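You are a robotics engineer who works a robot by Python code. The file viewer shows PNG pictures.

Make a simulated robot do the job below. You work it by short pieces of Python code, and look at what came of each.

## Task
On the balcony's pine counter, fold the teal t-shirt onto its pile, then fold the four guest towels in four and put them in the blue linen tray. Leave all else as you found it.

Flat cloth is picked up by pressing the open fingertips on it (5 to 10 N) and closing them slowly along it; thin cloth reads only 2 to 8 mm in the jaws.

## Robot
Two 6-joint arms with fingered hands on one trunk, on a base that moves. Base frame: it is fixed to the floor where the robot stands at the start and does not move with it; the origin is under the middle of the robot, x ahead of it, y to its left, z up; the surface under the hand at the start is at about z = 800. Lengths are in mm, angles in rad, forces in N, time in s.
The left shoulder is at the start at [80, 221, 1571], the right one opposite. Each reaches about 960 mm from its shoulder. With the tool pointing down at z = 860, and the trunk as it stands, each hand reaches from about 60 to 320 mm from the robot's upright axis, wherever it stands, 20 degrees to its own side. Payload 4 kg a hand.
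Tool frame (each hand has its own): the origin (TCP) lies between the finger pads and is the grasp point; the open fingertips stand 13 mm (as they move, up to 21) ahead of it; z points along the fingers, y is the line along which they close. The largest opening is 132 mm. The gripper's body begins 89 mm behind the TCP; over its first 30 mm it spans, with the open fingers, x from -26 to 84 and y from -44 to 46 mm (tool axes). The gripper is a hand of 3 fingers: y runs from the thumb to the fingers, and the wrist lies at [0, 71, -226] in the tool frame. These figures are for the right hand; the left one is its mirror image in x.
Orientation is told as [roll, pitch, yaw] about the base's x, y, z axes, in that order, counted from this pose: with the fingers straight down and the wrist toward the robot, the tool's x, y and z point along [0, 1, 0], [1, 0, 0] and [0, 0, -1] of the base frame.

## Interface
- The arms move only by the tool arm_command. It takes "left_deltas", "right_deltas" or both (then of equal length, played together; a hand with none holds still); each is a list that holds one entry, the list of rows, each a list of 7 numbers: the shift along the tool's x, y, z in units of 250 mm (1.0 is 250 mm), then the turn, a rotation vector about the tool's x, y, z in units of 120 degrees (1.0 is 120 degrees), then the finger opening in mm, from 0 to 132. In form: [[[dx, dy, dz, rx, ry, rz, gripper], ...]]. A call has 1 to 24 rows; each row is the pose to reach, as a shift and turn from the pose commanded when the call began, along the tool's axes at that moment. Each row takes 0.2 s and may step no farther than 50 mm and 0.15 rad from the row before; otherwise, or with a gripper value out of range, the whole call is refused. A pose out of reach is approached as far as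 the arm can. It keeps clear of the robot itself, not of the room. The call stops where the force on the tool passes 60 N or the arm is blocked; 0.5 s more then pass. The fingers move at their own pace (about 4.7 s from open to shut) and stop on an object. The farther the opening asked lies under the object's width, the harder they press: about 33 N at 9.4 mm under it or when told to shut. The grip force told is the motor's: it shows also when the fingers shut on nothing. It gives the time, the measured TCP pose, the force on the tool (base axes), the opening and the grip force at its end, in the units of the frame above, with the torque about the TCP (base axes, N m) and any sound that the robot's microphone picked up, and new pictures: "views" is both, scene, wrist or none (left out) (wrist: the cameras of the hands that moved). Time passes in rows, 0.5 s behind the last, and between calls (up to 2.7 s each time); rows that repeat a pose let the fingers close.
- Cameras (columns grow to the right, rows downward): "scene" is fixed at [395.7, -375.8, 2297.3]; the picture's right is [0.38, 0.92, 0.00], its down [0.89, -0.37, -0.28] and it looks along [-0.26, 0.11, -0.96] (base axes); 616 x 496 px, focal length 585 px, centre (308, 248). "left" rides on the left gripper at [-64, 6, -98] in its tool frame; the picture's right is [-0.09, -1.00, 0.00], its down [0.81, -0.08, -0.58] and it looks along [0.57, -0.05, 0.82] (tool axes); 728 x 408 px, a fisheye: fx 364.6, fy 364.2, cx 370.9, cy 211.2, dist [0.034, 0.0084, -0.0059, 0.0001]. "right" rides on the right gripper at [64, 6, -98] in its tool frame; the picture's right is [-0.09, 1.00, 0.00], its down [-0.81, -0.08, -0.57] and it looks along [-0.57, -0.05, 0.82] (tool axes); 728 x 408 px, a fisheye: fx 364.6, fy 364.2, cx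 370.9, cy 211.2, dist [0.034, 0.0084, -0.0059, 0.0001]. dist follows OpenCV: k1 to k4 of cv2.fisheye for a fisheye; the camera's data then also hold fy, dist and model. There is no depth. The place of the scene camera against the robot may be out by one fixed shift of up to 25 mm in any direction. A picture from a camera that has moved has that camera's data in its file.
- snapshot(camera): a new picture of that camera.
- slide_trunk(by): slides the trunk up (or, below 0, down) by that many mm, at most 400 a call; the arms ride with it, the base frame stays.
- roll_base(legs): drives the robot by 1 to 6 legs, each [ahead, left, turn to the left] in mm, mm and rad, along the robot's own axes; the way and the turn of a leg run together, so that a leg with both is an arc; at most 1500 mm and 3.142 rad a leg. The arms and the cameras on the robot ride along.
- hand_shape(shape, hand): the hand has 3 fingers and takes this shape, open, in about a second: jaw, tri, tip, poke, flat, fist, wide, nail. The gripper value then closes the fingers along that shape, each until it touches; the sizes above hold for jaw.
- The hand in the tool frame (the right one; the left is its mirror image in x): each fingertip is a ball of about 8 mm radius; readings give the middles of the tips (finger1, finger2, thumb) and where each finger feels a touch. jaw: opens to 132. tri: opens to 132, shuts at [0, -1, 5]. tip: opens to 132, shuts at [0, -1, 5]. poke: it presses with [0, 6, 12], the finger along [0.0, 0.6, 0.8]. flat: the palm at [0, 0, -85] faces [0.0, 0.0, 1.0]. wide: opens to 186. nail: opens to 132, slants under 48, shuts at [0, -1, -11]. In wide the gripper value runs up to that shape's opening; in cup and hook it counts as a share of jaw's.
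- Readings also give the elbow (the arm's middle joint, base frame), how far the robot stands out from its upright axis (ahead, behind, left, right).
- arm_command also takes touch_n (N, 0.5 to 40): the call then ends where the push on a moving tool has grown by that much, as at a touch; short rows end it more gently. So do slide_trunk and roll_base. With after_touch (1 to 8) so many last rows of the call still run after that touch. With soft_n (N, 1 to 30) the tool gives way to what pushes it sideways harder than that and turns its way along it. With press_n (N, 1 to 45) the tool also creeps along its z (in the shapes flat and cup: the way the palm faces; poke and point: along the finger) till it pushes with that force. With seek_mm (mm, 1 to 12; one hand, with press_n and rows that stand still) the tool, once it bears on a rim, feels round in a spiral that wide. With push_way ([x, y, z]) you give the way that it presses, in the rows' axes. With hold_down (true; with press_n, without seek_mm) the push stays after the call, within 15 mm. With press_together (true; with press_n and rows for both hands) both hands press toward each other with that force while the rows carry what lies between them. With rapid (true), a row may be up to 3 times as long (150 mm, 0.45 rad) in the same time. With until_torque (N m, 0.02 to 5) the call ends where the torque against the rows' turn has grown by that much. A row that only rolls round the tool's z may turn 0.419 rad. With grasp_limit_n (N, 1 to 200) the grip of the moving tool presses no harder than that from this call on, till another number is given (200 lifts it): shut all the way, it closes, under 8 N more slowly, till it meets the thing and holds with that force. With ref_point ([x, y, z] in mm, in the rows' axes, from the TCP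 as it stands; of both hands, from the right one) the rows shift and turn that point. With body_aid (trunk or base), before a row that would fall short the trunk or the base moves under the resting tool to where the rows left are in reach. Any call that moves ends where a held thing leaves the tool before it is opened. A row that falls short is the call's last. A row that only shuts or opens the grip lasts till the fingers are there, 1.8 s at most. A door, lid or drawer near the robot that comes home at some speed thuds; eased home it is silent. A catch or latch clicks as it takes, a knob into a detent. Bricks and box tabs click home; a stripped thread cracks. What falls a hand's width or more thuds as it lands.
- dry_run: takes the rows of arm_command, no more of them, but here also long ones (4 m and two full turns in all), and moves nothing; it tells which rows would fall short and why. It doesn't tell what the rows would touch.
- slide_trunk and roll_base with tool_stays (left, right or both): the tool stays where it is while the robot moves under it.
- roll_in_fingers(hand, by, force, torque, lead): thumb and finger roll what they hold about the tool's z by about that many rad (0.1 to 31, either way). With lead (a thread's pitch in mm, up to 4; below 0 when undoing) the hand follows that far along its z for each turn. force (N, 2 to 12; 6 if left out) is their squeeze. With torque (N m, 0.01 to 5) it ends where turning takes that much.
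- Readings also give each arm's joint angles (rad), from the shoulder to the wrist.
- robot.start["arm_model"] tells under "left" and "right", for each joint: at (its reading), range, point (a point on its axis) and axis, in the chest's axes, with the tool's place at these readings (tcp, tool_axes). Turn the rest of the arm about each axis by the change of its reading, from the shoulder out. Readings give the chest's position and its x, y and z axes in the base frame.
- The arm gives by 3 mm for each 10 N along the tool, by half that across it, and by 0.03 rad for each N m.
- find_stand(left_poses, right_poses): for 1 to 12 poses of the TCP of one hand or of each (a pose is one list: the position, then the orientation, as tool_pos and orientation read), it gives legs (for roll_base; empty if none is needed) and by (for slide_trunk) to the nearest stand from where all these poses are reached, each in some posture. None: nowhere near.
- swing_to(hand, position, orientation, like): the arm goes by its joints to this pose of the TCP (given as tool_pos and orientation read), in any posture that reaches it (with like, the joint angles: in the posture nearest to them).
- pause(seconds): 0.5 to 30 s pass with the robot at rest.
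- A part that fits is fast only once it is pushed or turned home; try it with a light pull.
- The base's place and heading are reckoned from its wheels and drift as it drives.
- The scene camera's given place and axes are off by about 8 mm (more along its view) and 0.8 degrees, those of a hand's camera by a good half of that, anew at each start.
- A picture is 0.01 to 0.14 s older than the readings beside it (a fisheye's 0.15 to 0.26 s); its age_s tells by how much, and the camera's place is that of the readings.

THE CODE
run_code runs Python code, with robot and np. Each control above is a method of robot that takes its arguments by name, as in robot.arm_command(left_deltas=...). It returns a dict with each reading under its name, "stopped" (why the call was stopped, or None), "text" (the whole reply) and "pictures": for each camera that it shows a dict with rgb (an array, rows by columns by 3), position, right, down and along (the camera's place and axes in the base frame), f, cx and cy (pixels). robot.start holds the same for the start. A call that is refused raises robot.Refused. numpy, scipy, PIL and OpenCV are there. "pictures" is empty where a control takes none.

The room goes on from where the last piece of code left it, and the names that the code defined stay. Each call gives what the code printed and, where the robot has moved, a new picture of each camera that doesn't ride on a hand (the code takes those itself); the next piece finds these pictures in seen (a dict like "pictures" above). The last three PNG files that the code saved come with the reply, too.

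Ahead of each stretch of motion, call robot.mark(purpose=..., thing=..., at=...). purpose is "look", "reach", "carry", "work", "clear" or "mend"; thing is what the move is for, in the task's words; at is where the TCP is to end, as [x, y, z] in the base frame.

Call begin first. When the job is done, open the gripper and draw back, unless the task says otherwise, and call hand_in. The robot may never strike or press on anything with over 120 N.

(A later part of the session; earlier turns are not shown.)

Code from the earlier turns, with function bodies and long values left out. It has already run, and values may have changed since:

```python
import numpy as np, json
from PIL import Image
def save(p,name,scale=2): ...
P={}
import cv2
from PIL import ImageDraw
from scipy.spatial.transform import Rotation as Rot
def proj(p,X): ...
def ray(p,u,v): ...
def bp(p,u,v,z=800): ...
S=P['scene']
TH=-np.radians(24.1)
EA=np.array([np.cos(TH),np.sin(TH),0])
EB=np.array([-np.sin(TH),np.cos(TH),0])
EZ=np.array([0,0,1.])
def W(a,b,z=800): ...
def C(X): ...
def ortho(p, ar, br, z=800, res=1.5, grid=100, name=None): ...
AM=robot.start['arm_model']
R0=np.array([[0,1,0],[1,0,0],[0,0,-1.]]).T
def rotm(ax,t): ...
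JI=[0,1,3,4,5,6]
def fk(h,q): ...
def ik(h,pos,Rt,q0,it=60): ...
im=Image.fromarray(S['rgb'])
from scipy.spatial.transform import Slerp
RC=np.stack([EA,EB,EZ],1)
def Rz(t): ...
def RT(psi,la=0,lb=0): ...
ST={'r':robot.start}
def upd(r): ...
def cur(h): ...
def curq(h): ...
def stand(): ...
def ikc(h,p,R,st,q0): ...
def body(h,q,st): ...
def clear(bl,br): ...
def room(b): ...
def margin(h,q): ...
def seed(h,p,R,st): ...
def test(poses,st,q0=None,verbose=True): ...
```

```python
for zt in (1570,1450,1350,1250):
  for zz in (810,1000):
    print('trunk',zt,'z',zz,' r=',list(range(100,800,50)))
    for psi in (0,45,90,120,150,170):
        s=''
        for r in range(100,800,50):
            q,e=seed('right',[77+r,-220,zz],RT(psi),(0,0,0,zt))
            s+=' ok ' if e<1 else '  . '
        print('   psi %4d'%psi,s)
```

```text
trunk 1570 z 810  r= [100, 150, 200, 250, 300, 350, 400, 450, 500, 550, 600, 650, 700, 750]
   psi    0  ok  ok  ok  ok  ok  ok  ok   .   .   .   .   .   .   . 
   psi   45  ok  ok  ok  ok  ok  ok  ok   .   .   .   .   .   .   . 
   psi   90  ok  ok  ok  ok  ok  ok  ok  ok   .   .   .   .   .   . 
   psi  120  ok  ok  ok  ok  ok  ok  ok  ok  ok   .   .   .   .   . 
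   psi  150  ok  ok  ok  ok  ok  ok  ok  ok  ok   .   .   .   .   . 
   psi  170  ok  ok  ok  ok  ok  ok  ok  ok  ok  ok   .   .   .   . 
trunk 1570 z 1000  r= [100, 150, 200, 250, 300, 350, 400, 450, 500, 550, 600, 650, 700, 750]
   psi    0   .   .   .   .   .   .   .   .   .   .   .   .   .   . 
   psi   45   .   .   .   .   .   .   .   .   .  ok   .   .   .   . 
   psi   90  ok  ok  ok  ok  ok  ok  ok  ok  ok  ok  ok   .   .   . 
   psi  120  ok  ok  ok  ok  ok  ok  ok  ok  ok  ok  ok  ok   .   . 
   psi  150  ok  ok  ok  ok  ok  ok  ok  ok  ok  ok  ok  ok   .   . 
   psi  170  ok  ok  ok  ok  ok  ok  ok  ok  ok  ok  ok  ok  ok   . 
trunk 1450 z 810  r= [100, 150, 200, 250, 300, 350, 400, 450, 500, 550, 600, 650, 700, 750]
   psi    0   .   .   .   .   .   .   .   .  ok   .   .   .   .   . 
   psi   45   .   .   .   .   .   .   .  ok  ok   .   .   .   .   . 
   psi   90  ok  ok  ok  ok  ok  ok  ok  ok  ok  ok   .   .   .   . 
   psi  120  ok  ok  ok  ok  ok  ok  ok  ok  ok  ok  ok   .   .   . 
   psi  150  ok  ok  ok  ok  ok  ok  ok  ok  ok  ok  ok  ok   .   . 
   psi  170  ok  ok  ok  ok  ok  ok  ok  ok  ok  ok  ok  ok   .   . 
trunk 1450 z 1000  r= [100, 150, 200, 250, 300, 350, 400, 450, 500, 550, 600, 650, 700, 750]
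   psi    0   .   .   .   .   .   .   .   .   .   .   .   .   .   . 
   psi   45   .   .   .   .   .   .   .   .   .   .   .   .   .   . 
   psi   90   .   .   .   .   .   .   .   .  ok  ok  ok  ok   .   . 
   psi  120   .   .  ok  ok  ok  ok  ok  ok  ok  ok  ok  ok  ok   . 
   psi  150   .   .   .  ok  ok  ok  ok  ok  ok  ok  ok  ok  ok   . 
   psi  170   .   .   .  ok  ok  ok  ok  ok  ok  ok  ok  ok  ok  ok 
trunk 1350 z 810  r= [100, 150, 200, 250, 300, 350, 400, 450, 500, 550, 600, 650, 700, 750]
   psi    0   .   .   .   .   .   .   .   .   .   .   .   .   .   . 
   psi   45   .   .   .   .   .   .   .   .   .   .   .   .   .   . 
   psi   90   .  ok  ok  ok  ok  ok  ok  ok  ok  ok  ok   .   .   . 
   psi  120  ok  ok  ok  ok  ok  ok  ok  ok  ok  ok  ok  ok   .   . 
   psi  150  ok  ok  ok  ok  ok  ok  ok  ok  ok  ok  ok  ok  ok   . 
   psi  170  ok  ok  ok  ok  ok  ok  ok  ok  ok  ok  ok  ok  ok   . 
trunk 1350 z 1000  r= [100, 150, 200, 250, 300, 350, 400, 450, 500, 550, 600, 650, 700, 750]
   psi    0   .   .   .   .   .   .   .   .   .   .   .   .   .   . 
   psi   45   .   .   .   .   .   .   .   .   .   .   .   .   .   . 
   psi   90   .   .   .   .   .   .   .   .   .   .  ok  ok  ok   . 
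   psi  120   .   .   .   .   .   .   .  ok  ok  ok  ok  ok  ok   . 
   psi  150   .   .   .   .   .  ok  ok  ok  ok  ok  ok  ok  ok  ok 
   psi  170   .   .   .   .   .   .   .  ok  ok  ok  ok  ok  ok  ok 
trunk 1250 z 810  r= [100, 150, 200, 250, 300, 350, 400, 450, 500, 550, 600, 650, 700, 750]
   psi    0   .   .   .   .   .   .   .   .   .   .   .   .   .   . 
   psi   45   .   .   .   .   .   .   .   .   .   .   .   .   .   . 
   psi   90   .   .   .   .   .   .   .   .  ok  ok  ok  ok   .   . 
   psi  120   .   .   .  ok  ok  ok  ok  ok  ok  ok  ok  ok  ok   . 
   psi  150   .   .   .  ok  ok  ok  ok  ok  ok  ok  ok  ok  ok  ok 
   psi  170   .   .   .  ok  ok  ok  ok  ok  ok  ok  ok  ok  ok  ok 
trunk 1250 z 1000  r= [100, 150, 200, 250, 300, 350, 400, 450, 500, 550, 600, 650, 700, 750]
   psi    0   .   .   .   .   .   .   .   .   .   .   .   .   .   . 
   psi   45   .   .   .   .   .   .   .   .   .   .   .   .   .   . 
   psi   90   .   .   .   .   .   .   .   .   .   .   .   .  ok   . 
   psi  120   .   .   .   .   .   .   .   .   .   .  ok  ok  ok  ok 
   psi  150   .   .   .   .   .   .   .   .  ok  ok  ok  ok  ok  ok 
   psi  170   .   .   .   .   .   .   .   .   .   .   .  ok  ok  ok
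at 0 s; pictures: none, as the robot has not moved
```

```python
for st in [(0,0,0,1470),(40,0,0,1470),(40,0,0,1520)]:
    print(st)
    test([{'left':([235,247,900],RT(-102)),'right':([345,-235,900],RT(105))},
          {'left':([235,247,810],RT(-102)),'right':([345,-235,810],RT(105))},
          {'left':([300,247,930],RT(-102)),'right':([375,-225,865],RT(105))},
          {'left':([436,247,970],RT(-102,0)),'right':([436,-225,885],RT(105,5))},
          {'left':([560,247,920],RT(-102,5)),'right':([490,-225,865],RT(105,15))},
          {'left':([637,247,825],RT(-102,10)),'right':([527,-225,825],RT(105,20))}],st)
for st in [(140,0,0,1350),(160,0,0,1400),(160,0,0,1350)]:
    print(st)
    test([{'left':([895,197,890],RT(-122)),'right':([800,-235,890],RT(105))},
          {'left':([895,197,810],RT(-122)),'right':([800,-235,810],RT(105))},
          {'left':([710,197,960],RT(-122,-25)),'right':([710,-225,885],RT(105,-25))},
          {'left':([525,197,825],RT(-122,-45)),'right':([620,-225,825],RT(105,-45))}],st)
```

```text
(0, 0, 0, 1470)
l [235 247 900] e=0 q=[-0.3 -0.6  2.3 -0.7 -1.7 -1.5] m=0.30 {'L': 101, 'B': 680, 'W': 830, 'Z': 170} | r [ 345 -235  900] e=0 q=[-0.2 -0.3  2.1 -0.7 -1.7 -1.7] m=0.33 {'L': 542, 'B': 570, 'W': 418, 'Z': 170} | clr 240
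l [235 247 810] e=0 q=[-0.3 -0.6  2.  -0.7 -1.5 -1.4] m=0.52 {'L': 105, 'B': 680, 'W': 830, 'Z': 80} | r [ 345 -235  810] e=0 q=[-0.2 -0.3  1.8 -0.7 -1.5 -1.6] m=0.53 {'L': 542, 'B': 570, 'W': 419, 'Z': 80} | clr 240
l [300 247 930] e=0 q=[-0.2 -0.5  2.3 -0.7 -1.7 -1.7] m=0.26 {'L': 132, 'B': 615, 'W': 830, 'Z': 200} | r [ 375 -225  865] e=0 q=[-0.2 -0.3  1.9 -0.7 -1.6 -1.7] m=0.39 {'L': 532, 'B': 540, 'W': 424, 'Z': 135} | clr 228
l [436 247 970] e=0 q=[-0.1 -0.1  2.  -0.7 -1.8 -1.9] m=0.17 {'L': 143, 'B': 479, 'W': 830, 'Z': 240} | r [ 436 -225  885] e=0 q=[-0.2 -0.   1.8 -0.7 -1.7 -1.8] m=0.30 {'L': 532, 'B': 463, 'W': 437, 'Z': 155} | clr 225
l [560 247 920] e=0 q=[-0.1  0.3  1.5 -0.7 -1.7 -1.8] m=0.30 {'L': 143, 'B': 335, 'W': 830, 'Z': 190} | r [ 490 -225  865] e=0 q=[-0.1  0.2  1.4 -0.7 -1.7 -1.9] m=0.27 {'L': 532, 'B': 369, 'W': 437, 'Z': 131} | clr 221
l [637 247 825] e=0 q=[-0.1  0.8  0.3 -0.7 -1.3 -1.5] m=0.29 {'L': 143, 'B': 238, 'W': 830, 'Z': 93} | r [ 527 -225  825] e=0 q=[-0.1  0.4  1.  -0.6 -1.6 -1.8] m=0.39 {'L': 532, 'B': 313, 'W': 437, 'Z': 88} | clr 223
(40, 0, 0, 1470)
l [235 247 900] e=0 q=[-0.4 -0.8  2.3 -0.7 -1.7 -1.4] m=0.26 {'L': 67, 'B': 680, 'W': 830, 'Z': 170} | r [ 345 -235  900] e=0 q=[-0.3 -0.4  2.2 -0.7 -1.7 -1.7] m=0.33 {'L': 542, 'B': 570, 'W': 405, 'Z': 170} | clr 240
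l [235 247 810] e=0 q=[-0.4 -0.7  2.  -0.7 -1.5 -1.3] m=0.46 {'L': 75, 'B': 680, 'W': 830, 'Z': 80} | r [ 345 -235  810] e=0 q=[-0.3 -0.4  1.9 -0.7 -1.5 -1.5] m=0.53 {'L': 542, 'B': 570, 'W': 407, 'Z': 80} | clr 240
l [300 247 930] e=0 q=[-0.3 -0.6  2.3 -0.7 -1.7 -1.7] m=0.25 {'L': 115, 'B': 615, 'W': 830, 'Z': 200} | r [ 375 -225  865] e=0 q=[-0.3 -0.4  2.  -0.7 -1.6 -1.6] m=0.38 {'L': 532, 'B': 540, 'W': 412, 'Z': 135} | clr 228
l [436 247 970] e=0 q=[-0.1 -0.2  2.1 -0.7 -1.8 -1.9] m=0.16 {'L': 143, 'B': 479, 'W': 830, 'Z': 240} | r [ 436 -225  885] e=0 q=[-0.2 -0.1  1.9 -0.7 -1.7 -1.8] m=0.28 {'L': 532, 'B': 463, 'W': 433, 'Z': 155} | clr 225
l [560 247 920] e=0 q=[-0.1  0.2  1.6 -0.7 -1.7 -1.9] m=0.27 {'L': 143, 'B': 335, 'W': 830, 'Z': 190} | r [ 490 -225  865] e=0 q=[-0.2  0.1  1.6 -0.7 -1.8 -1.9] m=0.24 {'L': 532, 'B': 369, 'W': 437, 'Z': 131} | clr 221
l [637 247 825] e=0 q=[-0.1  0.5  0.8 -0.7 -1.4 -1.6] m=0.56 {'L': 143, 'B': 238, 'W': 830, 'Z': 93} | r [ 527 -225  825] e=0 q=[-0.1  0.3  1.2 -0.6 -1.7 -1.8] m=0.33 {'L': 532, 'B': 313, 'W': 437, 'Z': 89} | clr 223
(40, 0, 0, 1520)
l [235 247 900] e=0 q=[-0.4 -0.7  2.2 -0.7 -1.6 -1.3] m=0.41 {'L': 71, 'B': 680, 'W': 830, 'Z': 170} | r [ 345 -235  900] e=0 q=[-0.3 -0.4  2.  -0.7 -1.6 -1.6] m=0.44 {'L': 542, 'B': 570, 'W': 406, 'Z': 170} | clr 241
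l [235 247 810] e=0 q=[-0.4 -0.6  1.8 -0.7 -1.4 -1.2] m=0.51 {'L': 82, 'B': 680, 'W': 830, 'Z': 80} | r [ 345 -235  810] e=0 q=[-0.3 -0.4  1.7 -0.7 -1.4 -1.4] m=0.63 {'L': 542, 'B': 570, 'W': 410, 'Z': 80} | clr 240
l [300 247 930] e=0 q=[-0.3 -0.6  2.2 -0.7 -1.6 -1.6] m=0.38 {'L': 115, 'B': 615, 'W': 830, 'Z': 200} | r [ 375 -225  865] e=0 q=[-0.3 -0.3  1.8 -0.7 -1.5 -1.5] m=0.49 {'L': 532, 'B': 540, 'W': 413, 'Z': 135} | clr 228
l [436 247 970] e=0 q=[-0.1 -0.2  2.  -0.7 -1.7 -1.8] m=0.28 {'L': 143, 'B': 479, 'W': 830, 'Z': 240} | r [ 436 -225  885] e=0 q=[-0.2 -0.1  1.7 -0.7 -1.6 -1.7] m=0.40 {'L': 532, 'B': 463, 'W': 434, 'Z': 155} | clr 225
l [560 247 920] e=0 q=[-0.1  0.2  1.5 -0.7 -1.6 -1.8] m=0.38 {'L': 143, 'B': 335, 'W': 830, 'Z': 190} | r [ 490 -225  865] e=0 q=[-0.2  0.1  1.4 -0.7 -1.6 -1.8] m=0.36 {'L': 532, 'B': 369, 'W': 437, 'Z': 131} | clr 221
l [637 247 825] e=0 q=[-0.1  0.7  0.3 -0.7 -1.2 -1.4] m=0.31 {'L': 143, 'B': 238, 'W': 830, 'Z': 93} | r [ 527 -225  825] e=0 q=[-0.1  0.3  1.  -0.6 -1.5 -1.7] m=0.47 {'L': 532, 'B': 313, 'W': 437, 'Z': 88} | clr 223
(140, 0, 0, 1350)
l [895 197 890] e=0 q=[-0.1  0.8  0.8 -0.6 -1.4 -2. ] m=0.63 {'L': 158, 'B': 20, 'W': 789, 'Z': 160} | r [ 800 -235  890] e=0 q=[-0.1  0.6  1.3 -0.7 -1.7 -1.9] m=0.31 {'L': 542, 'B': 115, 'W': 432, 'Z': 160} | clr 193
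l [895 197 810] e=0 q=[-0.1  0.9  0.4 -0.7 -1.1 -1.8] m=0.38 {'L': 158, 'B': 20, 'W': 789, 'Z': 80} | r [ 800 -235  810] e=0 q=[-0.1  0.5  1.1 -0.7 -1.5 -1.8] m=0.48 {'L': 542, 'B': 115, 'W': 432, 'Z': 80} | clr 193
l [710 197 960] e=0 q=[-0.2  0.1  2.1 -0.7 -1.5 -2. ] m=0.46 {'L': 158, 'B': 233, 'W': 789, 'Z': 128} | r [ 710 -225  885] e=0 q=[-0.2  0.1  1.9 -0.8 -1.5 -1.7] m=0.51 {'L': 532, 'B': 233, 'W': 437, 'Z': 126} | clr 182
l [525 197 825] e=0 q=[-0.6 -0.6  2.1 -1.3 -1.2 -0.9] m=0.44 {'L': 49, 'B': 425, 'W': 789, 'Z': 36} | r [ 620 -225  825] e=0 q=[-0.3 -0.4  2.  -1.  -1.1 -1. ] m=0.54 {'L': 532, 'B': 330, 'W': 409, 'Z': 31} | clr 193
(160, 0, 0, 1400)
l [895 197 890] e=0 q=[-0.1  0.7  0.8 -0.7 -1.3 -1.9] m=0.69 {'L': 158, 'B': 20, 'W': 789, 'Z': 160} | r [ 800 -235  890] e=0 q=[-0.1  0.5  1.3 -0.7 -1.6 -1.8] m=0.38 {'L': 542, 'B': 115, 'W': 432, 'Z': 160} | clr 193
l [895 197 810] e=3 q=[-0.1  0.9  0.3 -0.8 -1.  -1.6] m=0.23 {'L': 158, 'B': 22, 'W': 789, 'Z': 81} | r [ 800 -235  810] e=0 q=[-0.1  0.5  1.1 -0.7 -1.4 -1.7] m=0.56 {'L': 542, 'B': 115, 'W': 432, 'Z': 80} | clr 193
l [710 197 960] e=0 q=[-0.2 -0.   2.1 -0.8 -1.4 -1.9] m=0.50 {'L': 158, 'B': 233, 'W': 789, 'Z': 172} | r [ 710 -225  885] e=0 q=[-0.2 -0.   1.9 -0.8 -1.4 -1.5] m=0.61 {'L': 532, 'B': 233, 'W': 437, 'Z': 130} | clr 182
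l [525 197 825] e=0 q=[-0.7 -0.6  2.  -1.3 -1.3 -0.7] m=0.52 {'L': 35, 'B': 425, 'W': 789, 'Z': 36} | r [ 620 -225  825] e=0 q=[-0.3 -0.4  1.9 -1.1 -1.1 -0.9] m=0.67 {'L': 532, 'B': 330, 'W': 403, 'Z': 31} | clr 193
(160, 0, 0, 1350)
l [895 197 890] e=0 q=[-0.1  0.7  1.  -0.6 -1.4 -2. ] m=0.57 {'L': 158, 'B': 20, 'W': 789, 'Z': 160} | r [ 800 -235  890] e=0 q=[-0.1  0.5  1.4 -0.7 -1.7 -1.9] m=0.28 {'L': 542, 'B': 115, 'W': 432, 'Z': 160} | clr 193
l [895 197 810] e=0 q=[-0.1  0.8  0.7 -0.7 -1.2 -1.8] m=0.67 {'L': 158, 'B': 20, 'W': 789, 'Z': 80} | r [ 800 -235  810] e=0 q=[-0.1  0.5  1.2 -0.7 -1.6 -1.8] m=0.44 {'L': 542, 'B': 115, 'W': 432, 'Z': 80} | clr 193
l [710 197 960] e=0 q=[-0.2  0.   2.2 -0.8 -1.5 -2. ] m=0.41 {'L': 158, 'B': 233, 'W': 789, 'Z': 125} | r [ 710 -225  885] e=0 q=[-0.2  0.   2.  -0.8 -1.5 -1.7] m=0.50 {'L': 532, 'B': 233, 'W': 437, 'Z': 123} | clr 182
l [525 197 825] e=0 q=[-0.7 -0.7  2.1 -1.3 -1.3 -0.9] m=0.43 {'L': 27, 'B': 425, 'W': 789, 'Z': 36} | r [ 620 -225  825] e=0 q=[-0.3 -0.4  2.1 -1.1 -1.1 -1. ] m=0.51 {'L': 532, 'B': 330, 'W': 401, 'Z': 31} | clr 193
at 0 s; pictures: none, as the robot has not moved
```

```python
from scipy.interpolate import PchipInterpolator
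def curg(h): return GR[h]
GR={'left':132.,'right':132.}
def build(h,wps,n,ts=None,ease=True):
    """wps: list of (pos,R,grip) in counter frame; returns n poses"""
    p0,R_=cur(h)
    Ps=np.array([p0]+[np.array(w[0],float) for w in wps]); Rs=[R_]+[w[1] if w[1] is not None else None for w in wps]
    for i in range(1,len(Rs)):
        if Rs[i] is None: Rs[i]=Rs[i-1]
    Gs=[GR[h]]+[w[2] for w in wps]
    if ts is None: ts=np.linspace(0,1,len(Ps))
    else: ts=np.r_[0,ts]/ts[-1]
    u=np.arange(1,n+1)/n
    if ease: u=u-0.35*np.sin(2*np.pi*u)/(2*np.pi)
    u=np.clip(u,0,1)
    pp=PchipInterpolator(ts,Ps)(u) if len(Ps)>2 else Ps[0]+u[:,None]*(Ps[1]-Ps[0])
    rr=Slerp(ts,Rot.from_matrix(np.array(Rs)))(u).as_matrix()
    idx=np.clip(np.searchsorted(ts,u-1e-9),1,len(Gs)-1)
    return [(pp[i],rr[i],Gs[idx[i]]) for i in range(n)]
def torows(h,poses):
    p0,R_=cur(h); rows=[]
    for p,R,g in poses:
        rows.append([*map(float,R_.T@(p-p0)/250),*map(float,Rot.from_matrix(R_.T@R).as_rotvec()/np.radians(120)),float(g)])
    return rows
def stepmax(h,poses):
    p,R=cur(h); m=[0,0]
    for p1,R1,g in poses:
        m[0]=max(m[0],np.linalg.norm(p1-p)); m[1]=max(m[1],np.linalg.norm(Rot.from_matrix(R.T@R1).as_rotvec())); p,R=p1,R1
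    return m
def plan(L=None,R=None,ts=None,vmax=45,wmax=0.14,n=None,ease=True):
    Wp={h:w for h,w in (('left',L),('right',R)) if w}
    for k in ([n] if n else range(1,120)):
        PP={h:build(h,w,k,ts[h] if isinstance(ts,dict) else ts,ease) for h,w in Wp.items()}
        if all(stepmax(h,PP[h])[0]<=vmax and stepmax(h,PP[h])[1]<=wmax for h in PP): break
    return PP
def check(PP,verbose=False):
    st=stand(); q={h:curq(h) for h in ('left','right')}; n=len(next(iter(PP.values())))
    worst=dict(e=0,clr=1e9,m=9,L=1e9,B=1e9,W=1e9,Z=1e9,dq=0)
    for i in range(n):
        B={}
        for h in q:
            if h in PP:
                qn,e=ikc(h,PP[h][i][0],PP[h][i][1],st,q[h]); worst['dq']=max(worst['dq'],np.abs(qn-q[h]).max()); q[h]=qn
                worst['e']=max(worst['e'],e); worst['m']=min(worst['m'],margin(h,q[h]))
                if verbose: print(i,h,PP[h][i][0].round(),round(e),q[h][JI].round(2))
            B[h]=body(h,q[h],st)
            for k,v in room(B[h]).items(): worst[k]=min(worst[k],v)
        worst['clr']=min(worst['clr'],clear(B['left'],B['right']))
    print('rows',n,{k:round(float(v),2) for k,v in worst.items()},{h:q[h][JI].round(1) for h in PP})
    return worst
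def dry(PP):
    n=len(next(iter(PP.values()))); idx=np.unique(np.linspace(0,n-1,min(n,24)).round().astype(int))
    r=robot.dry_run(**{h+'_deltas':[torows(h,[PP[h][i] for i in idx])] for h in PP}); print('dry:',r['text'][:600]); return r
def rep(r):
    s=f"t={r.get('time_s')} stopped={r['stopped']}"
    for h in ('left','right'):
        p,R=cur(h); s+=f"\n  {h[0]} p={p.round(1)} psi={np.degrees(np.arctan2(R[1,1],R[0,1])):.0f} z={R[:,2].round(2)} F={(RC.T@np.array(r[h+'_force'])).round(1)} w={r[h+'_grip_width']} gf={r[h+'_finger_force']}"
    ex={k:v for k,v in r.items() if k not in robot.start and k!='pictures'}
    print(s,ex if ex else '')
def run(PP,quiet=False,**kw):
    n=len(next(iter(PP.values()))); k=int(np.ceil(n/24)); 
    for ch in np.array_split(np.arange(n),k):
        a={h+'_deltas':[torows(h,[PP[h][i] for i in ch])] for h in PP}
        r=upd(robot.arm_command(**a,**kw))
        for h in PP: GR[h]=PP[h][ch[-1]][2]
        if r['stopped']: break
    if not quiet: rep(r)
    return r
def mark(purpose,thing,p): robot.mark(purpose=purpose,thing=thing,at=[float(round(x)) for x in RC@np.array(p,float)])
def snap(c):
    r=robot.snapshot(camera=c); return r['pictures'][c]
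mark('reach','teal t-shirt',[235,247,810])
r=upd(robot.roll_base(legs=[[30,-6,-0.42]])); print(r['text']); print(stand())
```

```text
time_s: 1.8
left_tool_pos: [483.2, -195.1, 900.4]
left_orientation: [0.002, 0.002, -0.426]
left_force: [-0.2, 0.4, -0.3]
left_moment: [-0.05, -0.03, 0.01]
left_grip_width: 132.0
left_finger_force: 0.0
left_shape: jaw
left_fingertips: [[-11.3, 74.4, 4.9], [10.7, 73.7, 4.2], [0.1, -74.9, 3.4]]
left_joint angles: [-0.394, 0.457, 0.0, 0.846, 0.269, -1.951, 0.412]
left_elbow: [328.0, 10.0, 1251.0]
right_tool_pos: [381.3, -592.6, 948.2]
right_orientation: [0.002, 0.002, -0.424]
right_force: [0.4, -0.7, 0.1]
right_moment: [0.08, 0.05, 0.0]
right_grip_width: 132.0
right_finger_force: 0.1
right_shape: jaw
right_fingertips: [[12.1, 74.1, 5.3], [-12.1, 73.9, 5.5], [0.0, -74.9, 3.6]]
right_joint angles: [0.288, 0.625, 0.0, 0.712, -0.201, -2.007, -0.309]
right_elbow: [199.0, -410.0, 1289.0]
trunk travel left (down, up): [-823.0, 17.0]
robot x, y, heading: [26.0, -15.3, -0.428]
stands out: [700.0, 290.0, 310.0, 430.0]
chest position: [30.1, -13.3, 1572.9]
chest axes: [[0.9111, -0.4121, -0.0015], [0.4121, 0.9111, 0.0001], [0.0013, -0.0007, 1.0]]
(np.float64(32.90710385778701), np.float64(0.15005230028021735), np.float64(-0.4225936315992315), np.float64(1572.9))
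at 2 s; pictures: scene
```

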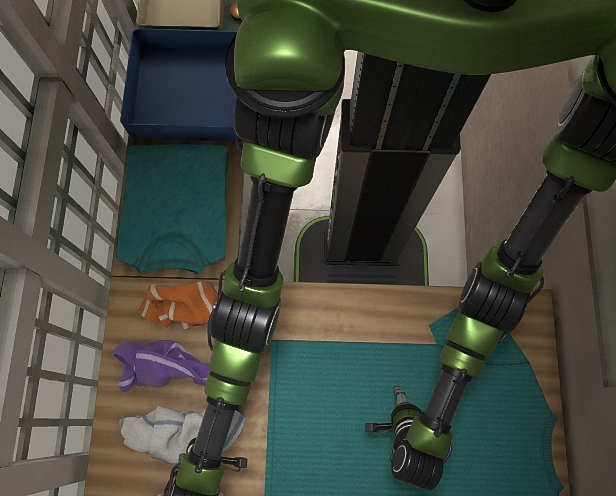

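```python
S1=seen['scene']; L1=snap('left'); R1=snap('right')
save(R1,'a.png'); ortho(L1,(100,1000),(-100,600),z=795,res=1,name='b.png'); ortho(S1,(100,720),(-350,500),z=795,res=0.8,name='c.png')
PP=plan(L=[([380,140,930],RT(-65),45),([235,247,955],RT(-102),45)],R=[([470,-310,950],RT(65),45),([345,-235,955],RT(105),45)])
check(PP); dry(PP)
```

```text
rows 22 {'e': 58.18, 'clr': 213.16, 'm': 0.0, 'L': 77.0, 'B': 246.0, 'W': 275.0, 'Z': 172.0, 'dq': 0.15} {'left': array([-0.4, -0.7,  2.2, -0.7, -1.6, -1.4]), 'right': array([-0.2, -0.4,  2. , -0.7, -1.6, -1.6])}
dry: left hand would fall short: row 2, 3, 4, 5, 6, 7, 8, 9, 10, 11, 12, 13, 14, 15, 16, 17, 18, 19, 20, 21, 22 (row 2: joint 5 at its end (1 is at the shoulder); short by 7.0 mm and 0.035 rad; another posture of the arm reaches the last pose; with body_aid the robot looks for a place from which the rows are in reach)
right hand would fall short: row 1, 2, 3, 4, 5, 6, 7, 8, 9, 10, 11 (row 1: joint 5 at its end (1 is at the shoulder); short by 6.0 mm and 0.035 rad; another posture of the arm reaches the last pose; with body_aid the robot looks for a place from which the rows are in reach)
left finge
at 2 s; pictures: scene, a.png, b.png, c.png
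```

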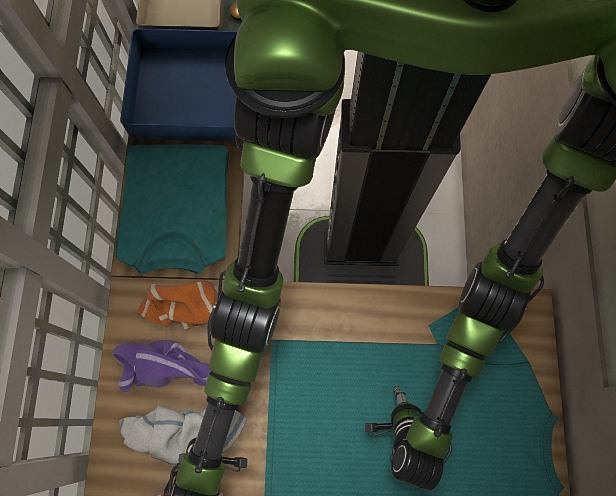

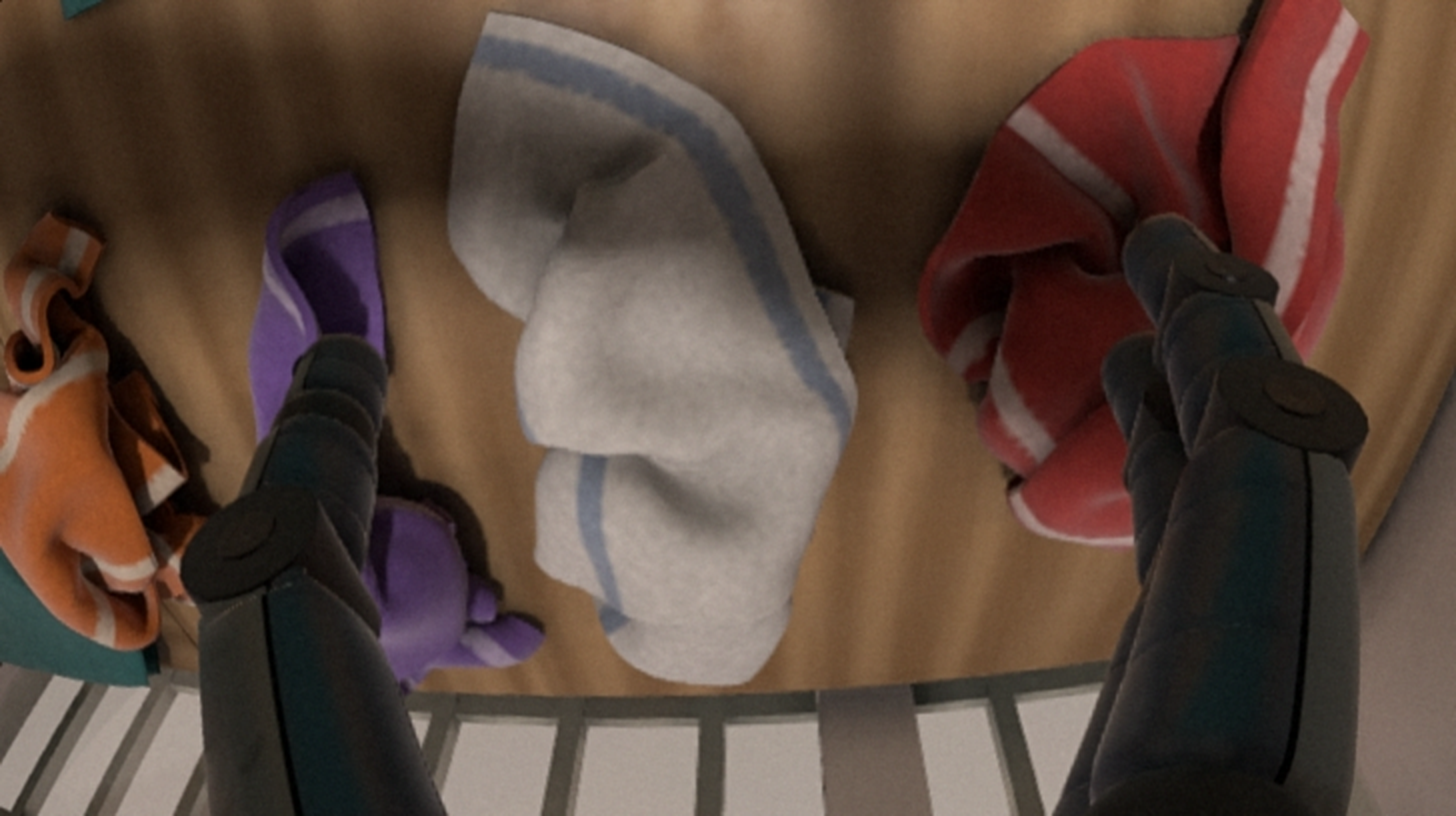

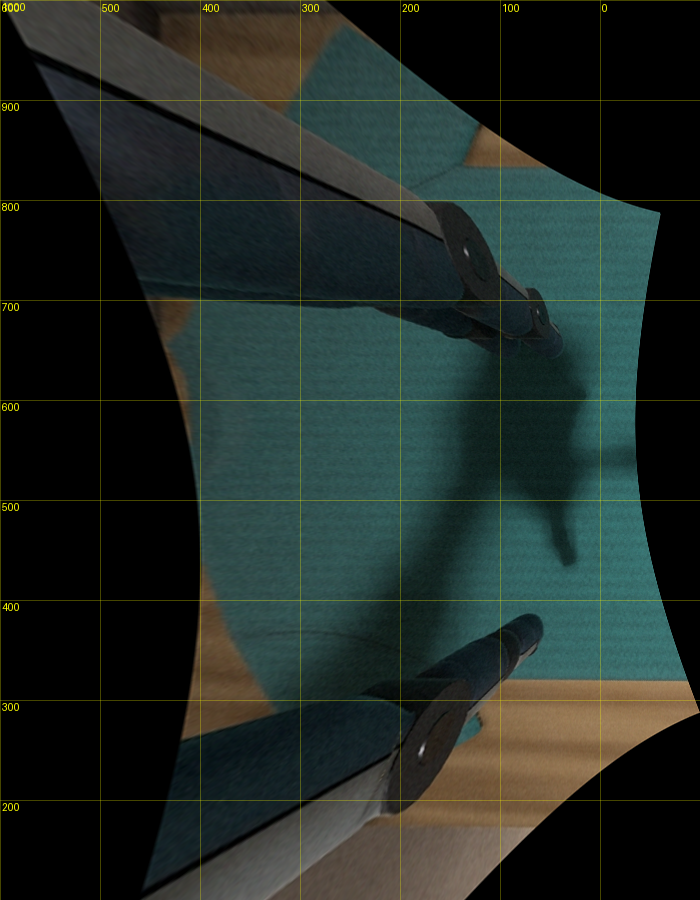

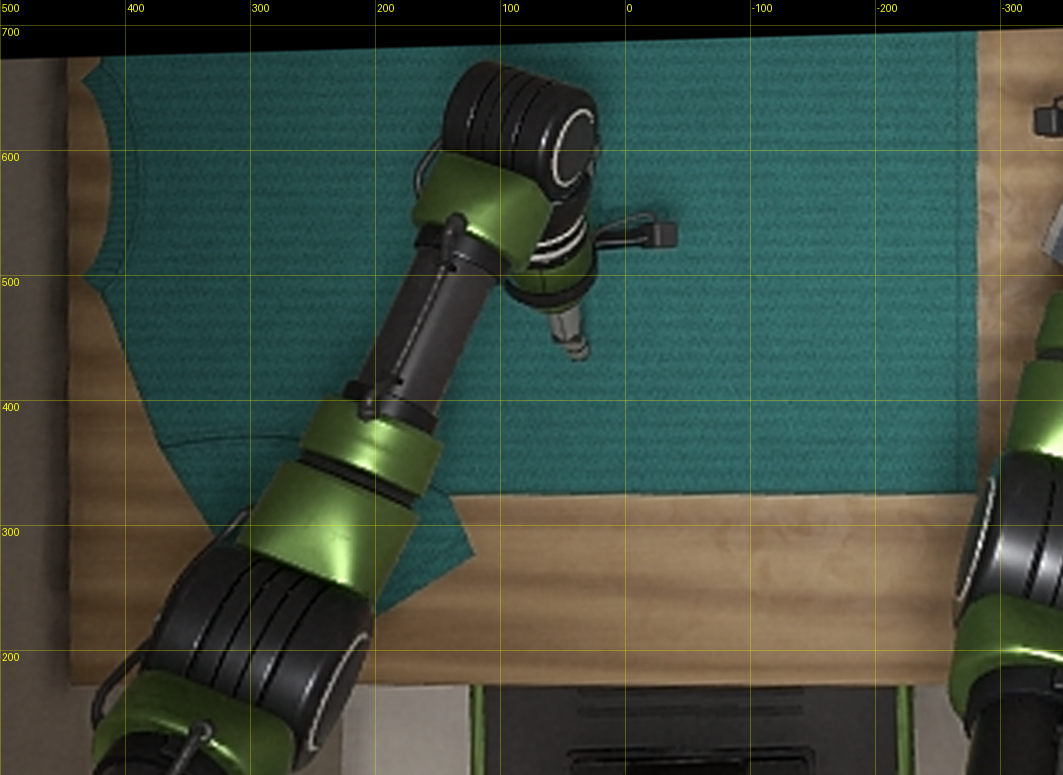

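```python
PP=plan(L=[([400,130,925],RT(-50,-16),45),([235,247,955],RT(-102),45)],R=[([480,-315,950],RT(52,-16),45),([345,-235,955],RT(105),45)])
w=check(PP); d=dry(PP)
if w['e']<1 and 'short' not in d['text'].split('\n')[0].replace('no row would fall short',''):
    r=run(PP); print(r['left_fingertips'],r['right_fingertips'])
```

```text
rows 19 {'e': 26.01, 'clr': 219.96, 'm': 0.0, 'L': 77.0, 'B': 250.0, 'W': 277.0, 'Z': 172.0, 'dq': 0.15} {'left': array([-0.4, -0.7,  2.2, -0.7, -1.6, -1.4]), 'right': array([-0.2, -0.4,  2. , -0.7, -1.6, -1.6])}
dry: left hand would fall short: row 3, 4, 5, 6, 7, 8, 9, 10, 11, 12, 13, 14, 15, 16, 17, 18, 19 (row 3: joint 5 at its end (1 is at the shoulder); short by 14.0 mm and 0.07 rad; another posture of the arm reaches the last pose; with body_aid the robot looks for a place from which the rows are in reach)
right hand would fall short: row 1, 2, 3, 4, 5, 6, 7 (row 1: joint 5 at its end (1 is at the shoulder); short by 6.0 mm and 0.035 rad; another posture of the arm reaches the last pose; with body_aid the robot looks for a place from which the rows are in reach)
left fingertips at the last pose, as no
at 2 s; pictures: scene
```

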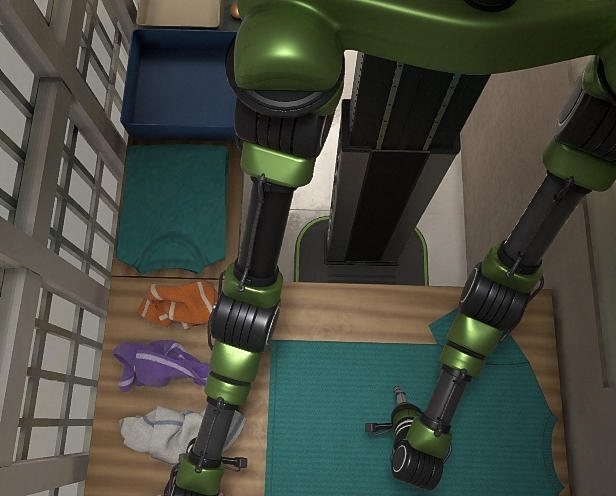

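```python
def fkc(h,q,st):
    Rb=Rz(np.radians(st[2])); c=np.array([st[0],st[1],st[3]]); p,R,_,_=fk(h,q); 
    return Rb@p+c, Rot.from_matrix(Rb@R).as_matrix()
def planj(L=None,R=None,ts=None,vmax=46,wmax=0.14,seeds=None):
    """joint-space path through waypoints (pos,R,grip)"""
    st=stand(); Wp={h:w for h,w in (('left',L),('right',R)) if w}; Q={}
    for h,wps in Wp.items():
        q=curq(h); p0,R_=cur(h); q,e=ikc(h,p0,R_,st,q); qs=[q]; offs=[p0-fkc(h,q,st)[0]]
        for k,w in enumerate(wps):
            if seeds and h in seeds and seeds[h][k] is not None: q0=np.array(seeds[h][k],float)
            else: q0=qs[-1]
            q,e=ikc(h,w[0],w[1],st,q0)
            if e>1 or q[5]>0.3:
                q2,e2=seed(h,w[0],w[1],st)
                if e2<1: q,e=q2,e2
            if e>1: print('unreachable wp',h,k,round(e))
            qs.append(q); offs.append(np.zeros(3))
        Q[h]=(np.array(qs),np.array(offs))
    for n in range(1,100):
        PP={}
        for h,(qs,offs) in Q.items():
            t=ts[h] if isinstance(ts,dict) else ts
            t=np.linspace(0,1,len(qs)) if t is None else np.r_[0,t]/t[-1]
            u=np.arange(1,n+1)/n; u=np.clip(u-0.3*np.sin(2*np.pi*u)/(2*np.pi),0,1)
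            qq=PchipInterpolator(t,qs)(u); oo=PchipInterpolator(t,offs)(u)
            Gs=[GR[h]]+[w[2] for w in Wp[h]]; idx=np.clip(np.searchsorted(t,u-1e-9),1,len(Gs)-1)
            PP[h]=[(fkc(h,qq[i],st)[0]+oo[i],fkc(h,qq[i],st)[1],Gs[idx[i]]) for i in range(n)]
            PP[h][-1]=(np.array(Wp[h][-1][0],float),Wp[h][-1][1],Wp[h][-1][2]) if np.linalg.norm(PP[h][-1][0]-Wp[h][-1][0])<2 else PP[h][-1]
        if all(stepmax(h,PP[h])[0]<=vmax and stepmax(h,PP[h])[1]<=wmax for h in PP): break
    for h in PP: print(h,'path',[tuple(int(x) for x in PP[h][i][0].round()) for i in range(1,n,max(1,n//6))],'minz',round(min(x[0][2] for x in PP[h])))
    return PP
def dry(PP,show=True):
    n=len(next(iter(PP.values()))); idx=np.unique(np.linspace(0,n-1,min(n,24)).round().astype(int))
    r=robot.dry_run(**{h+'_deltas':[torows(h,[PP[h][i] for i in idx])] for h in PP})
    bad='would fall short:' in r['text']
    if show or bad: print('dry:',r['text'][:900])
    return not bad
PP=planj(L=[([235,247,955],RT(-102),45)],R=[([345,-235,955],RT(105),45)])
w=check(PP); ok=dry(PP)
```

```text
left path [(508, 32, 882), (476, 57, 860), (422, 95, 851), (352, 144, 867), (290, 194, 902), (247, 235, 941)] minz 851
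right path [(584, -362, 932), (564, -320, 909), (520, -274, 894), (458, -241, 898), (399, -230, 919), (357, -233, 946)] minz 893
rows 18 {'e': 0.01, 'clr': 227.56, 'm': 0.02, 'L': 77.0, 'B': 246.0, 'W': 280.0, 'Z': 118.0, 'dq': 0.13} {'left': array([-0.4, -0.7,  2.2, -0.7, -1.6, -1.4]), 'right': array([-0.2, -0.4,  2. , -0.7, -1.6, -1.6])}
dry: every row is in reach
left fingertips at the last pose, as now bent (base frame): [[261.0, 77.0, 949.0], [281.0, 63.0, 949.0], [359.0, 191.0, 950.0]]
right fingertips at the last pose, as now bent (base frame): [[218.0, -280.0, 949.0], [242.0, -284.0, 949.0], [207.0, -429.0, 950.0]]
at 2 s; pictures: scene
```

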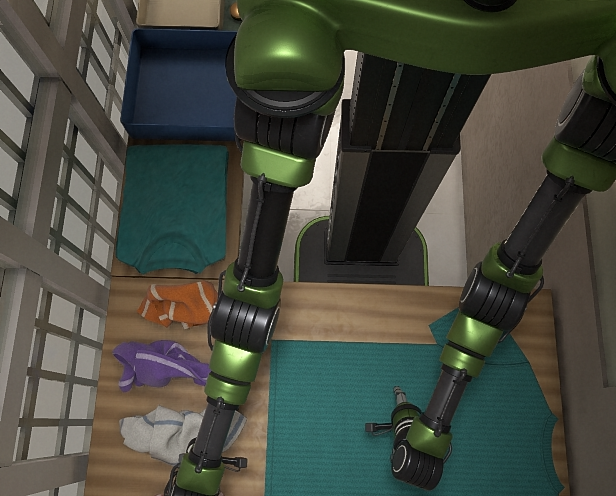

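```python
r=run(PP)
r=upd(robot.slide_trunk(by=-85)); rep(r); print(stand(), r['left_fingertips'],r['right_fingertips'])
L2=snap('left'); R2=snap('right')
def side(ims,name):
    w=sum(i.width for i in ims); h=max(i.height for i in ims); o=Image.new('RGB',(w,h)); x=0
    for i in ims: o.paste(i,(x,0)); x+=i.width
    o.save(name)
def both(name='hands.png',L=None,R=None):
    L=L or snap('left'); R=R or snap('right'); side([Image.fromarray(L['rgb']),Image.fromarray(R['rgb'])],name); return L,R
both(L=L2,R=R2)
side([ortho(L2,(150,450),(100,400),z=797,res=0.5,grid=50),ortho(R2,(250,550),(-380,-80),z=797,res=0.5,grid=50)],'b.png')
```

```text
t=6.6 stopped=None
  l p=[233.7 247.4 954. ] psi=-102 z=[ 0.  0. -1.] F=[-0.4  0.  -0.6] w=45.0 gf=0.0
  r p=[ 344.  -234.2  954.1] psi=105 z=[ 0.01 -0.   -1.  ] F=[ 0.3 -0.1  0.1] w=45.0 gf=0.0 {"left joints allow a turn about the tool's z of": [0.873, -0.873], "right joints allow a turn about the tool's z of": [0.698, -1.047]}
t=8.1 stopped=None
  l p=[234.1 247.4 869.1] psi=-102 z=[ 0.  0. -1.] F=[ 0.2 -0.2  0.1] w=45.0 gf=0.1
  r p=[ 344.1 -234.2  869.9] psi=105 z=[ 0.01 -0.   -1.  ] F=[ 0.3 -0.3  0.3] w=45.0 gf=0.1 
(np.float64(30.774005786309868), np.float64(0.5104584842733757), np.float64(-0.4225936315992315), np.float64(1487.7)) [[-11.8, 30.3, 4.5], [12.1, 30.7, 4.8], [0.2, -32.2, 4.3]] [[12.2, 29.9, 5.3], [-11.9, 29.6, 4.5], [-0.2, -32.1, 3.7]]
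at 8 s; pictures: scene, hands.png, b.png
```

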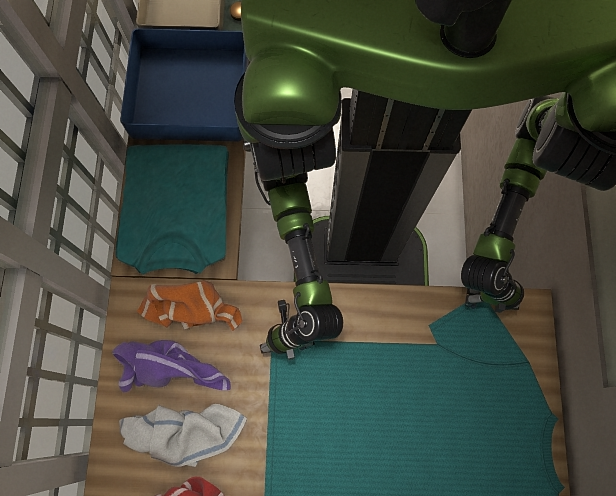

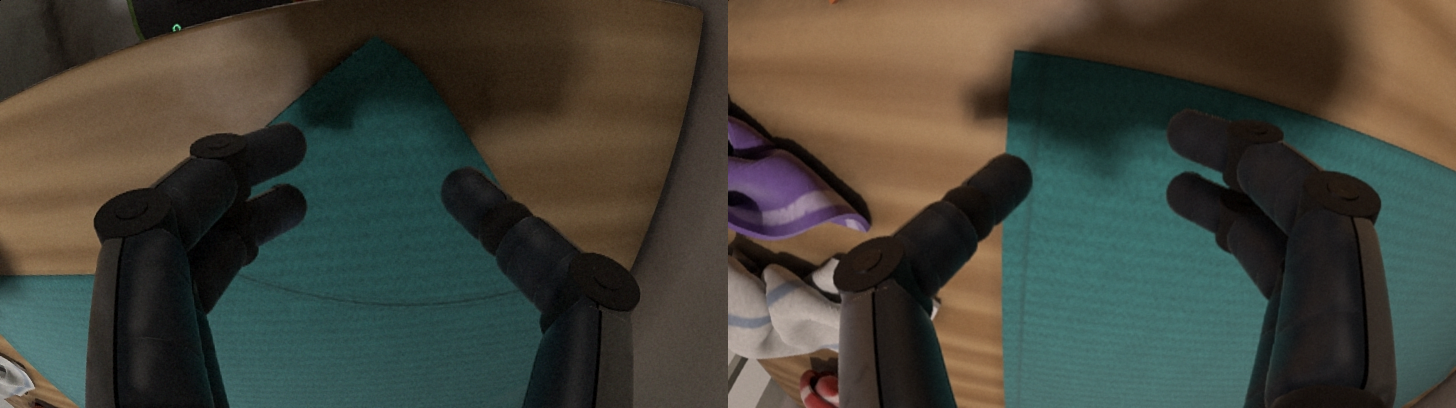

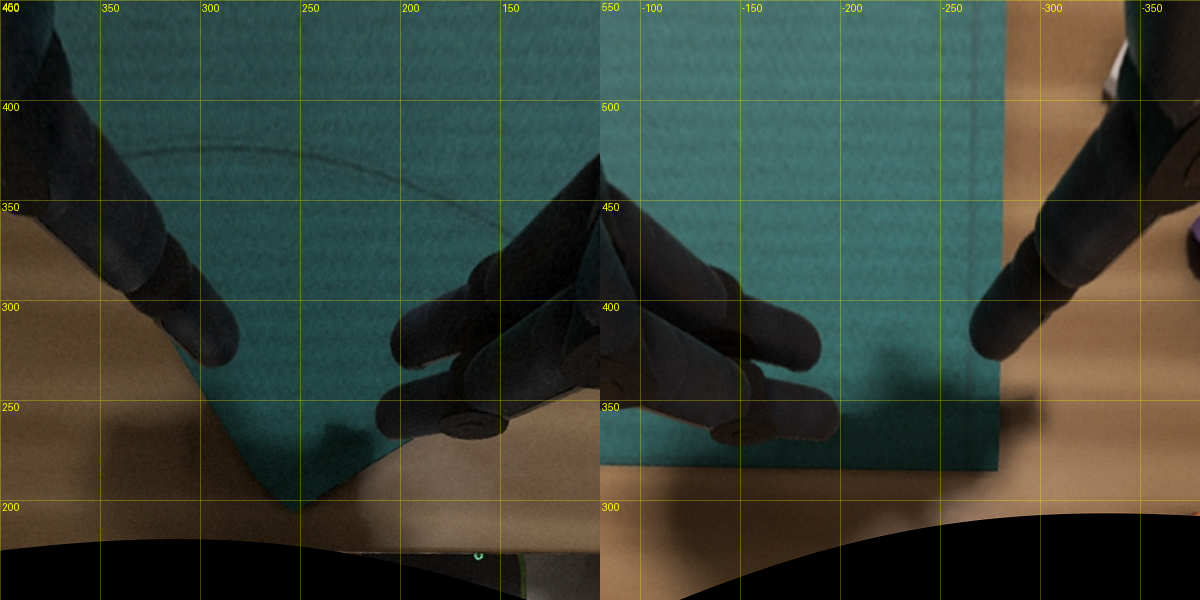

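```python
def tipsW(h):
    p,R=cur(h); return [RC@(p+R@np.array(t)) for t in ST['r'][h+'_fingertips']]
def overlay(p,h,scale=3,box=(200,60,560,280)):
    I=Image.fromarray(p['rgb']).crop(box); I=I.resize((I.width*scale,I.height*scale),Image.LANCZOS); I=I.point(lambda v:min(255,int(255*(v/255)**0.6))); d=ImageDraw.Draw(I)
    for X in tipsW(h):
        u,v=proj(p,X); rad=8/np.linalg.norm(X-p['position'])*p['f']*scale
        u=(u-box[0])*scale; v=(v-box[1])*scale; d.ellipse([u-rad,v-rad,u+rad,v+rad],outline=(255,255,0))
    return I
overlay(L2,'left').save('a.png'); overlay(R2,'right').save('b.png')
print({k:v for k,v in R2.items() if k!='rgb'})
```

```text
{'position': array([ 155.5, -336.6,  967.4]), 'right': array([ 0.2529,  0.9674, -0.0054]), 'down': array([ 0.7902, -0.2034,  0.5781]), 'along': array([ 0.5581, -0.1505, -0.816 ]), 'f': 364.6, 'cx': 370.9, 'cy': 211.2, 'fy': 364.2, 'dist': array([ 0.034 ,  0.0084, -0.0059,  0.0001]), 'model': 'fisheye', 'age_s': 0.229}
at 8 s; pictures: a.png, b.png
```

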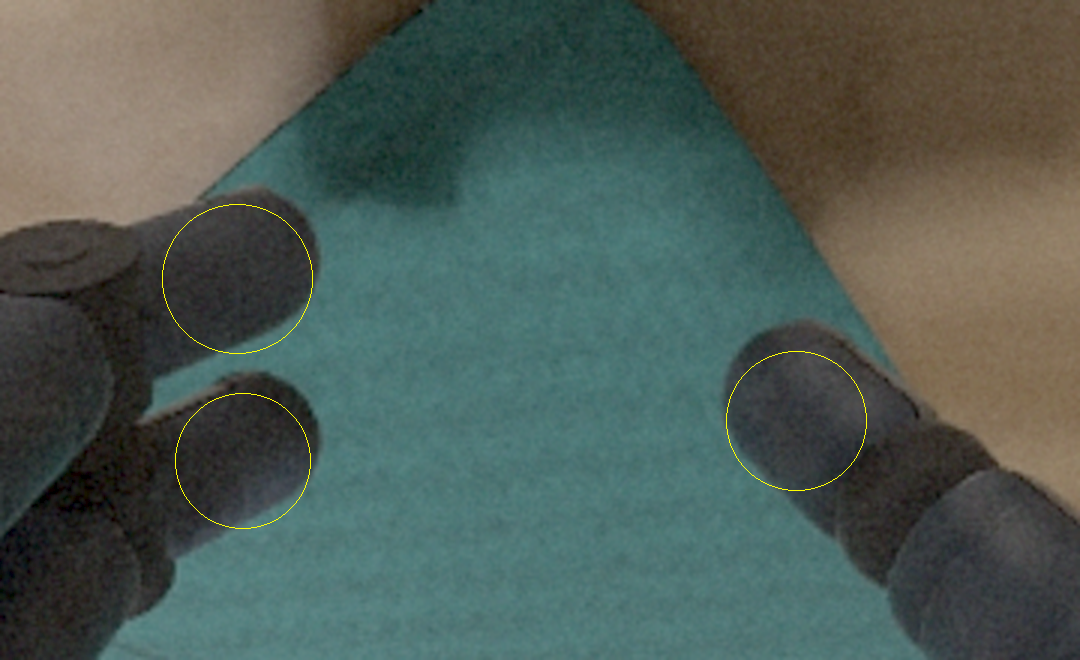

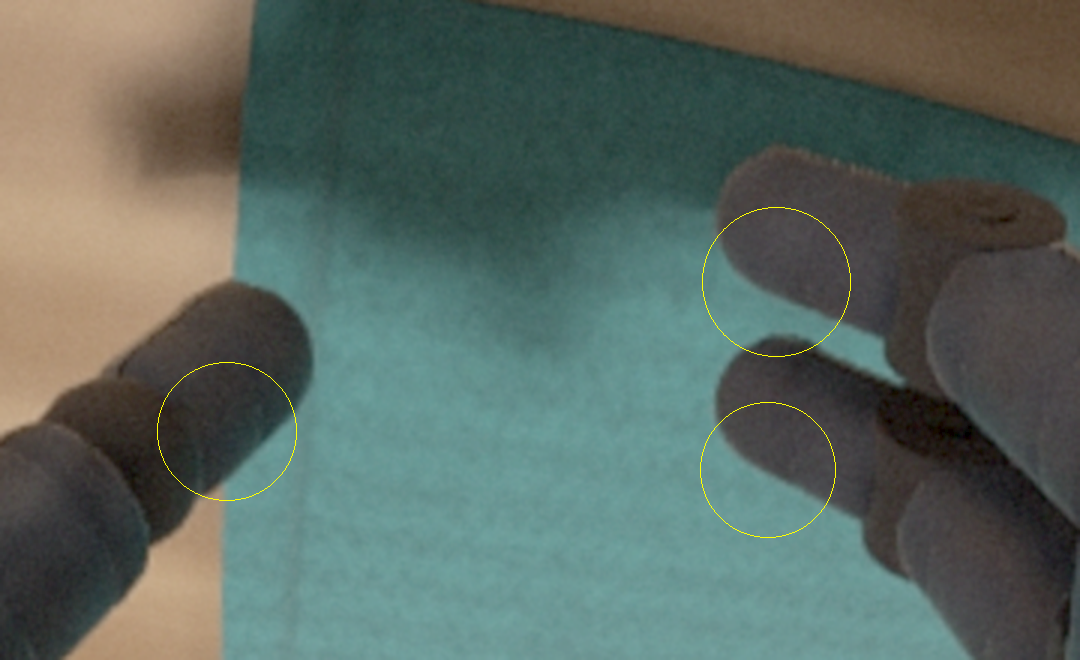

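```python
PP=plan(L=[([243,247,822],RT(-102),45)],R=[([350,-237,822],RT(105),45)],vmax=22)
r=run(PP)
def hold(hs,n,g=None): return {h:[(cur(h)[0],cur(h)[1],GR[h] if g is None else g)]*n for h in hs}
r=run(hold(['left','right'],7),press_n=7); print(r['text'])
L3,R3=both()
```

```text
t=9.2 stopped=None
  l p=[243.  246.6 821.7] psi=-102 z=[-0.  0. -1.] F=[-0.2  0.   0.1] w=45.0 gf=0.1
  r p=[ 350.1 -237.   820.8] psi=105 z=[-0.01  0.   -1.  ] F=[ 0.3 -0.1  0.6] w=45.0 gf=0.1 {"left joints allow a turn about the tool's z of": [0.873, -1.047], "right joints allow a turn about the tool's z of": [0.873, -1.047]}
t=11.1 stopped=None
  l p=[242.5 246.2 815.7] psi=-102 z=[-0. -0. -1.] F=[-0.8  0.4  7.4] w=45.0 gf=0.0
  r p=[ 350.4 -236.9  815.3] psi=105 z=[-0.  0. -1.] F=[-1.5 -0.2  8.3] w=45.3 gf=0.0 {'left_mean force': [-0.66, 0.1, 4.61], 'right_mean force': [-0.47, 0.09, 4.59], "left joints allow a turn about the tool's z of": [0.873, -1.222], "right joints allow a turn about the tool's z of": [1.047, -1.047]}
time_s: 11.1
left_tool_pos: [321.9, 125.7, 815.7]
left_orientation: [-0.002, -0.004, -2.203]
left_force: [-0.6, 0.7, 7.4]
left_mean force: [-0.66, 0.1, 4.61]
left_moment: [-0.11, 0.04, -0.02]
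left_grip_width: 45.0
left_finger_force: 0.0
left_shape: jaw
left_fingertips: [[-11.8, 30.3, 4.5], [12.1, 30.7, 4.8], [0.2, -32.2, 4.3]]
left_joint angles: [-0.349, -0.646, 0.0, 1.958, -0.689, -1.463, -1.299]
left_elbow: [52.0, 293.0, 1164.0]
right_tool_pos: [223.1, -359.3, 815.3]
right_orientation: [0.0, -0.005, 1.419]
right_force: [-1.5, 0.4, 8.3]
right_mean force: [-0.47, 0.09, 4.59]
right_moment: [0.03, -0.03, 0.01]
right_grip_width: 45.3
right_finger_force: 0.0
right_shape: jaw
right_fingertips: [[12.2, 29.9, 5.3], [-11.9, 29.6, 4.5], [-0.5, -31.5, 4.0]]
right_joint angles: [-0.229, -0.382, 0.0, 1.815, -0.7, -1.436, -1.515]
right_elbow: [-93.0, -226.0, 1124.0]
left joints allow a turn about the tool's z of: [0.873, -1.222]
right joints allow a turn about the tool's z of: [1.047, -1.047]
trunk travel left (down, up): [-738.0, 102.0]
robot x, y, heading: [26.0, -15.3, -0.428]
stands out: [360.0, 290.0, 350.0, 310.0]
chest position: [27.4, -11.7, 1488.1]
chest axes: [[0.9113, -0.4117, 0.0006], [0.4117, 0.9113, -0.0001], [-0.0005, 0.0003, 1.0]]
at 11 s; pictures: scene, hands.png
```

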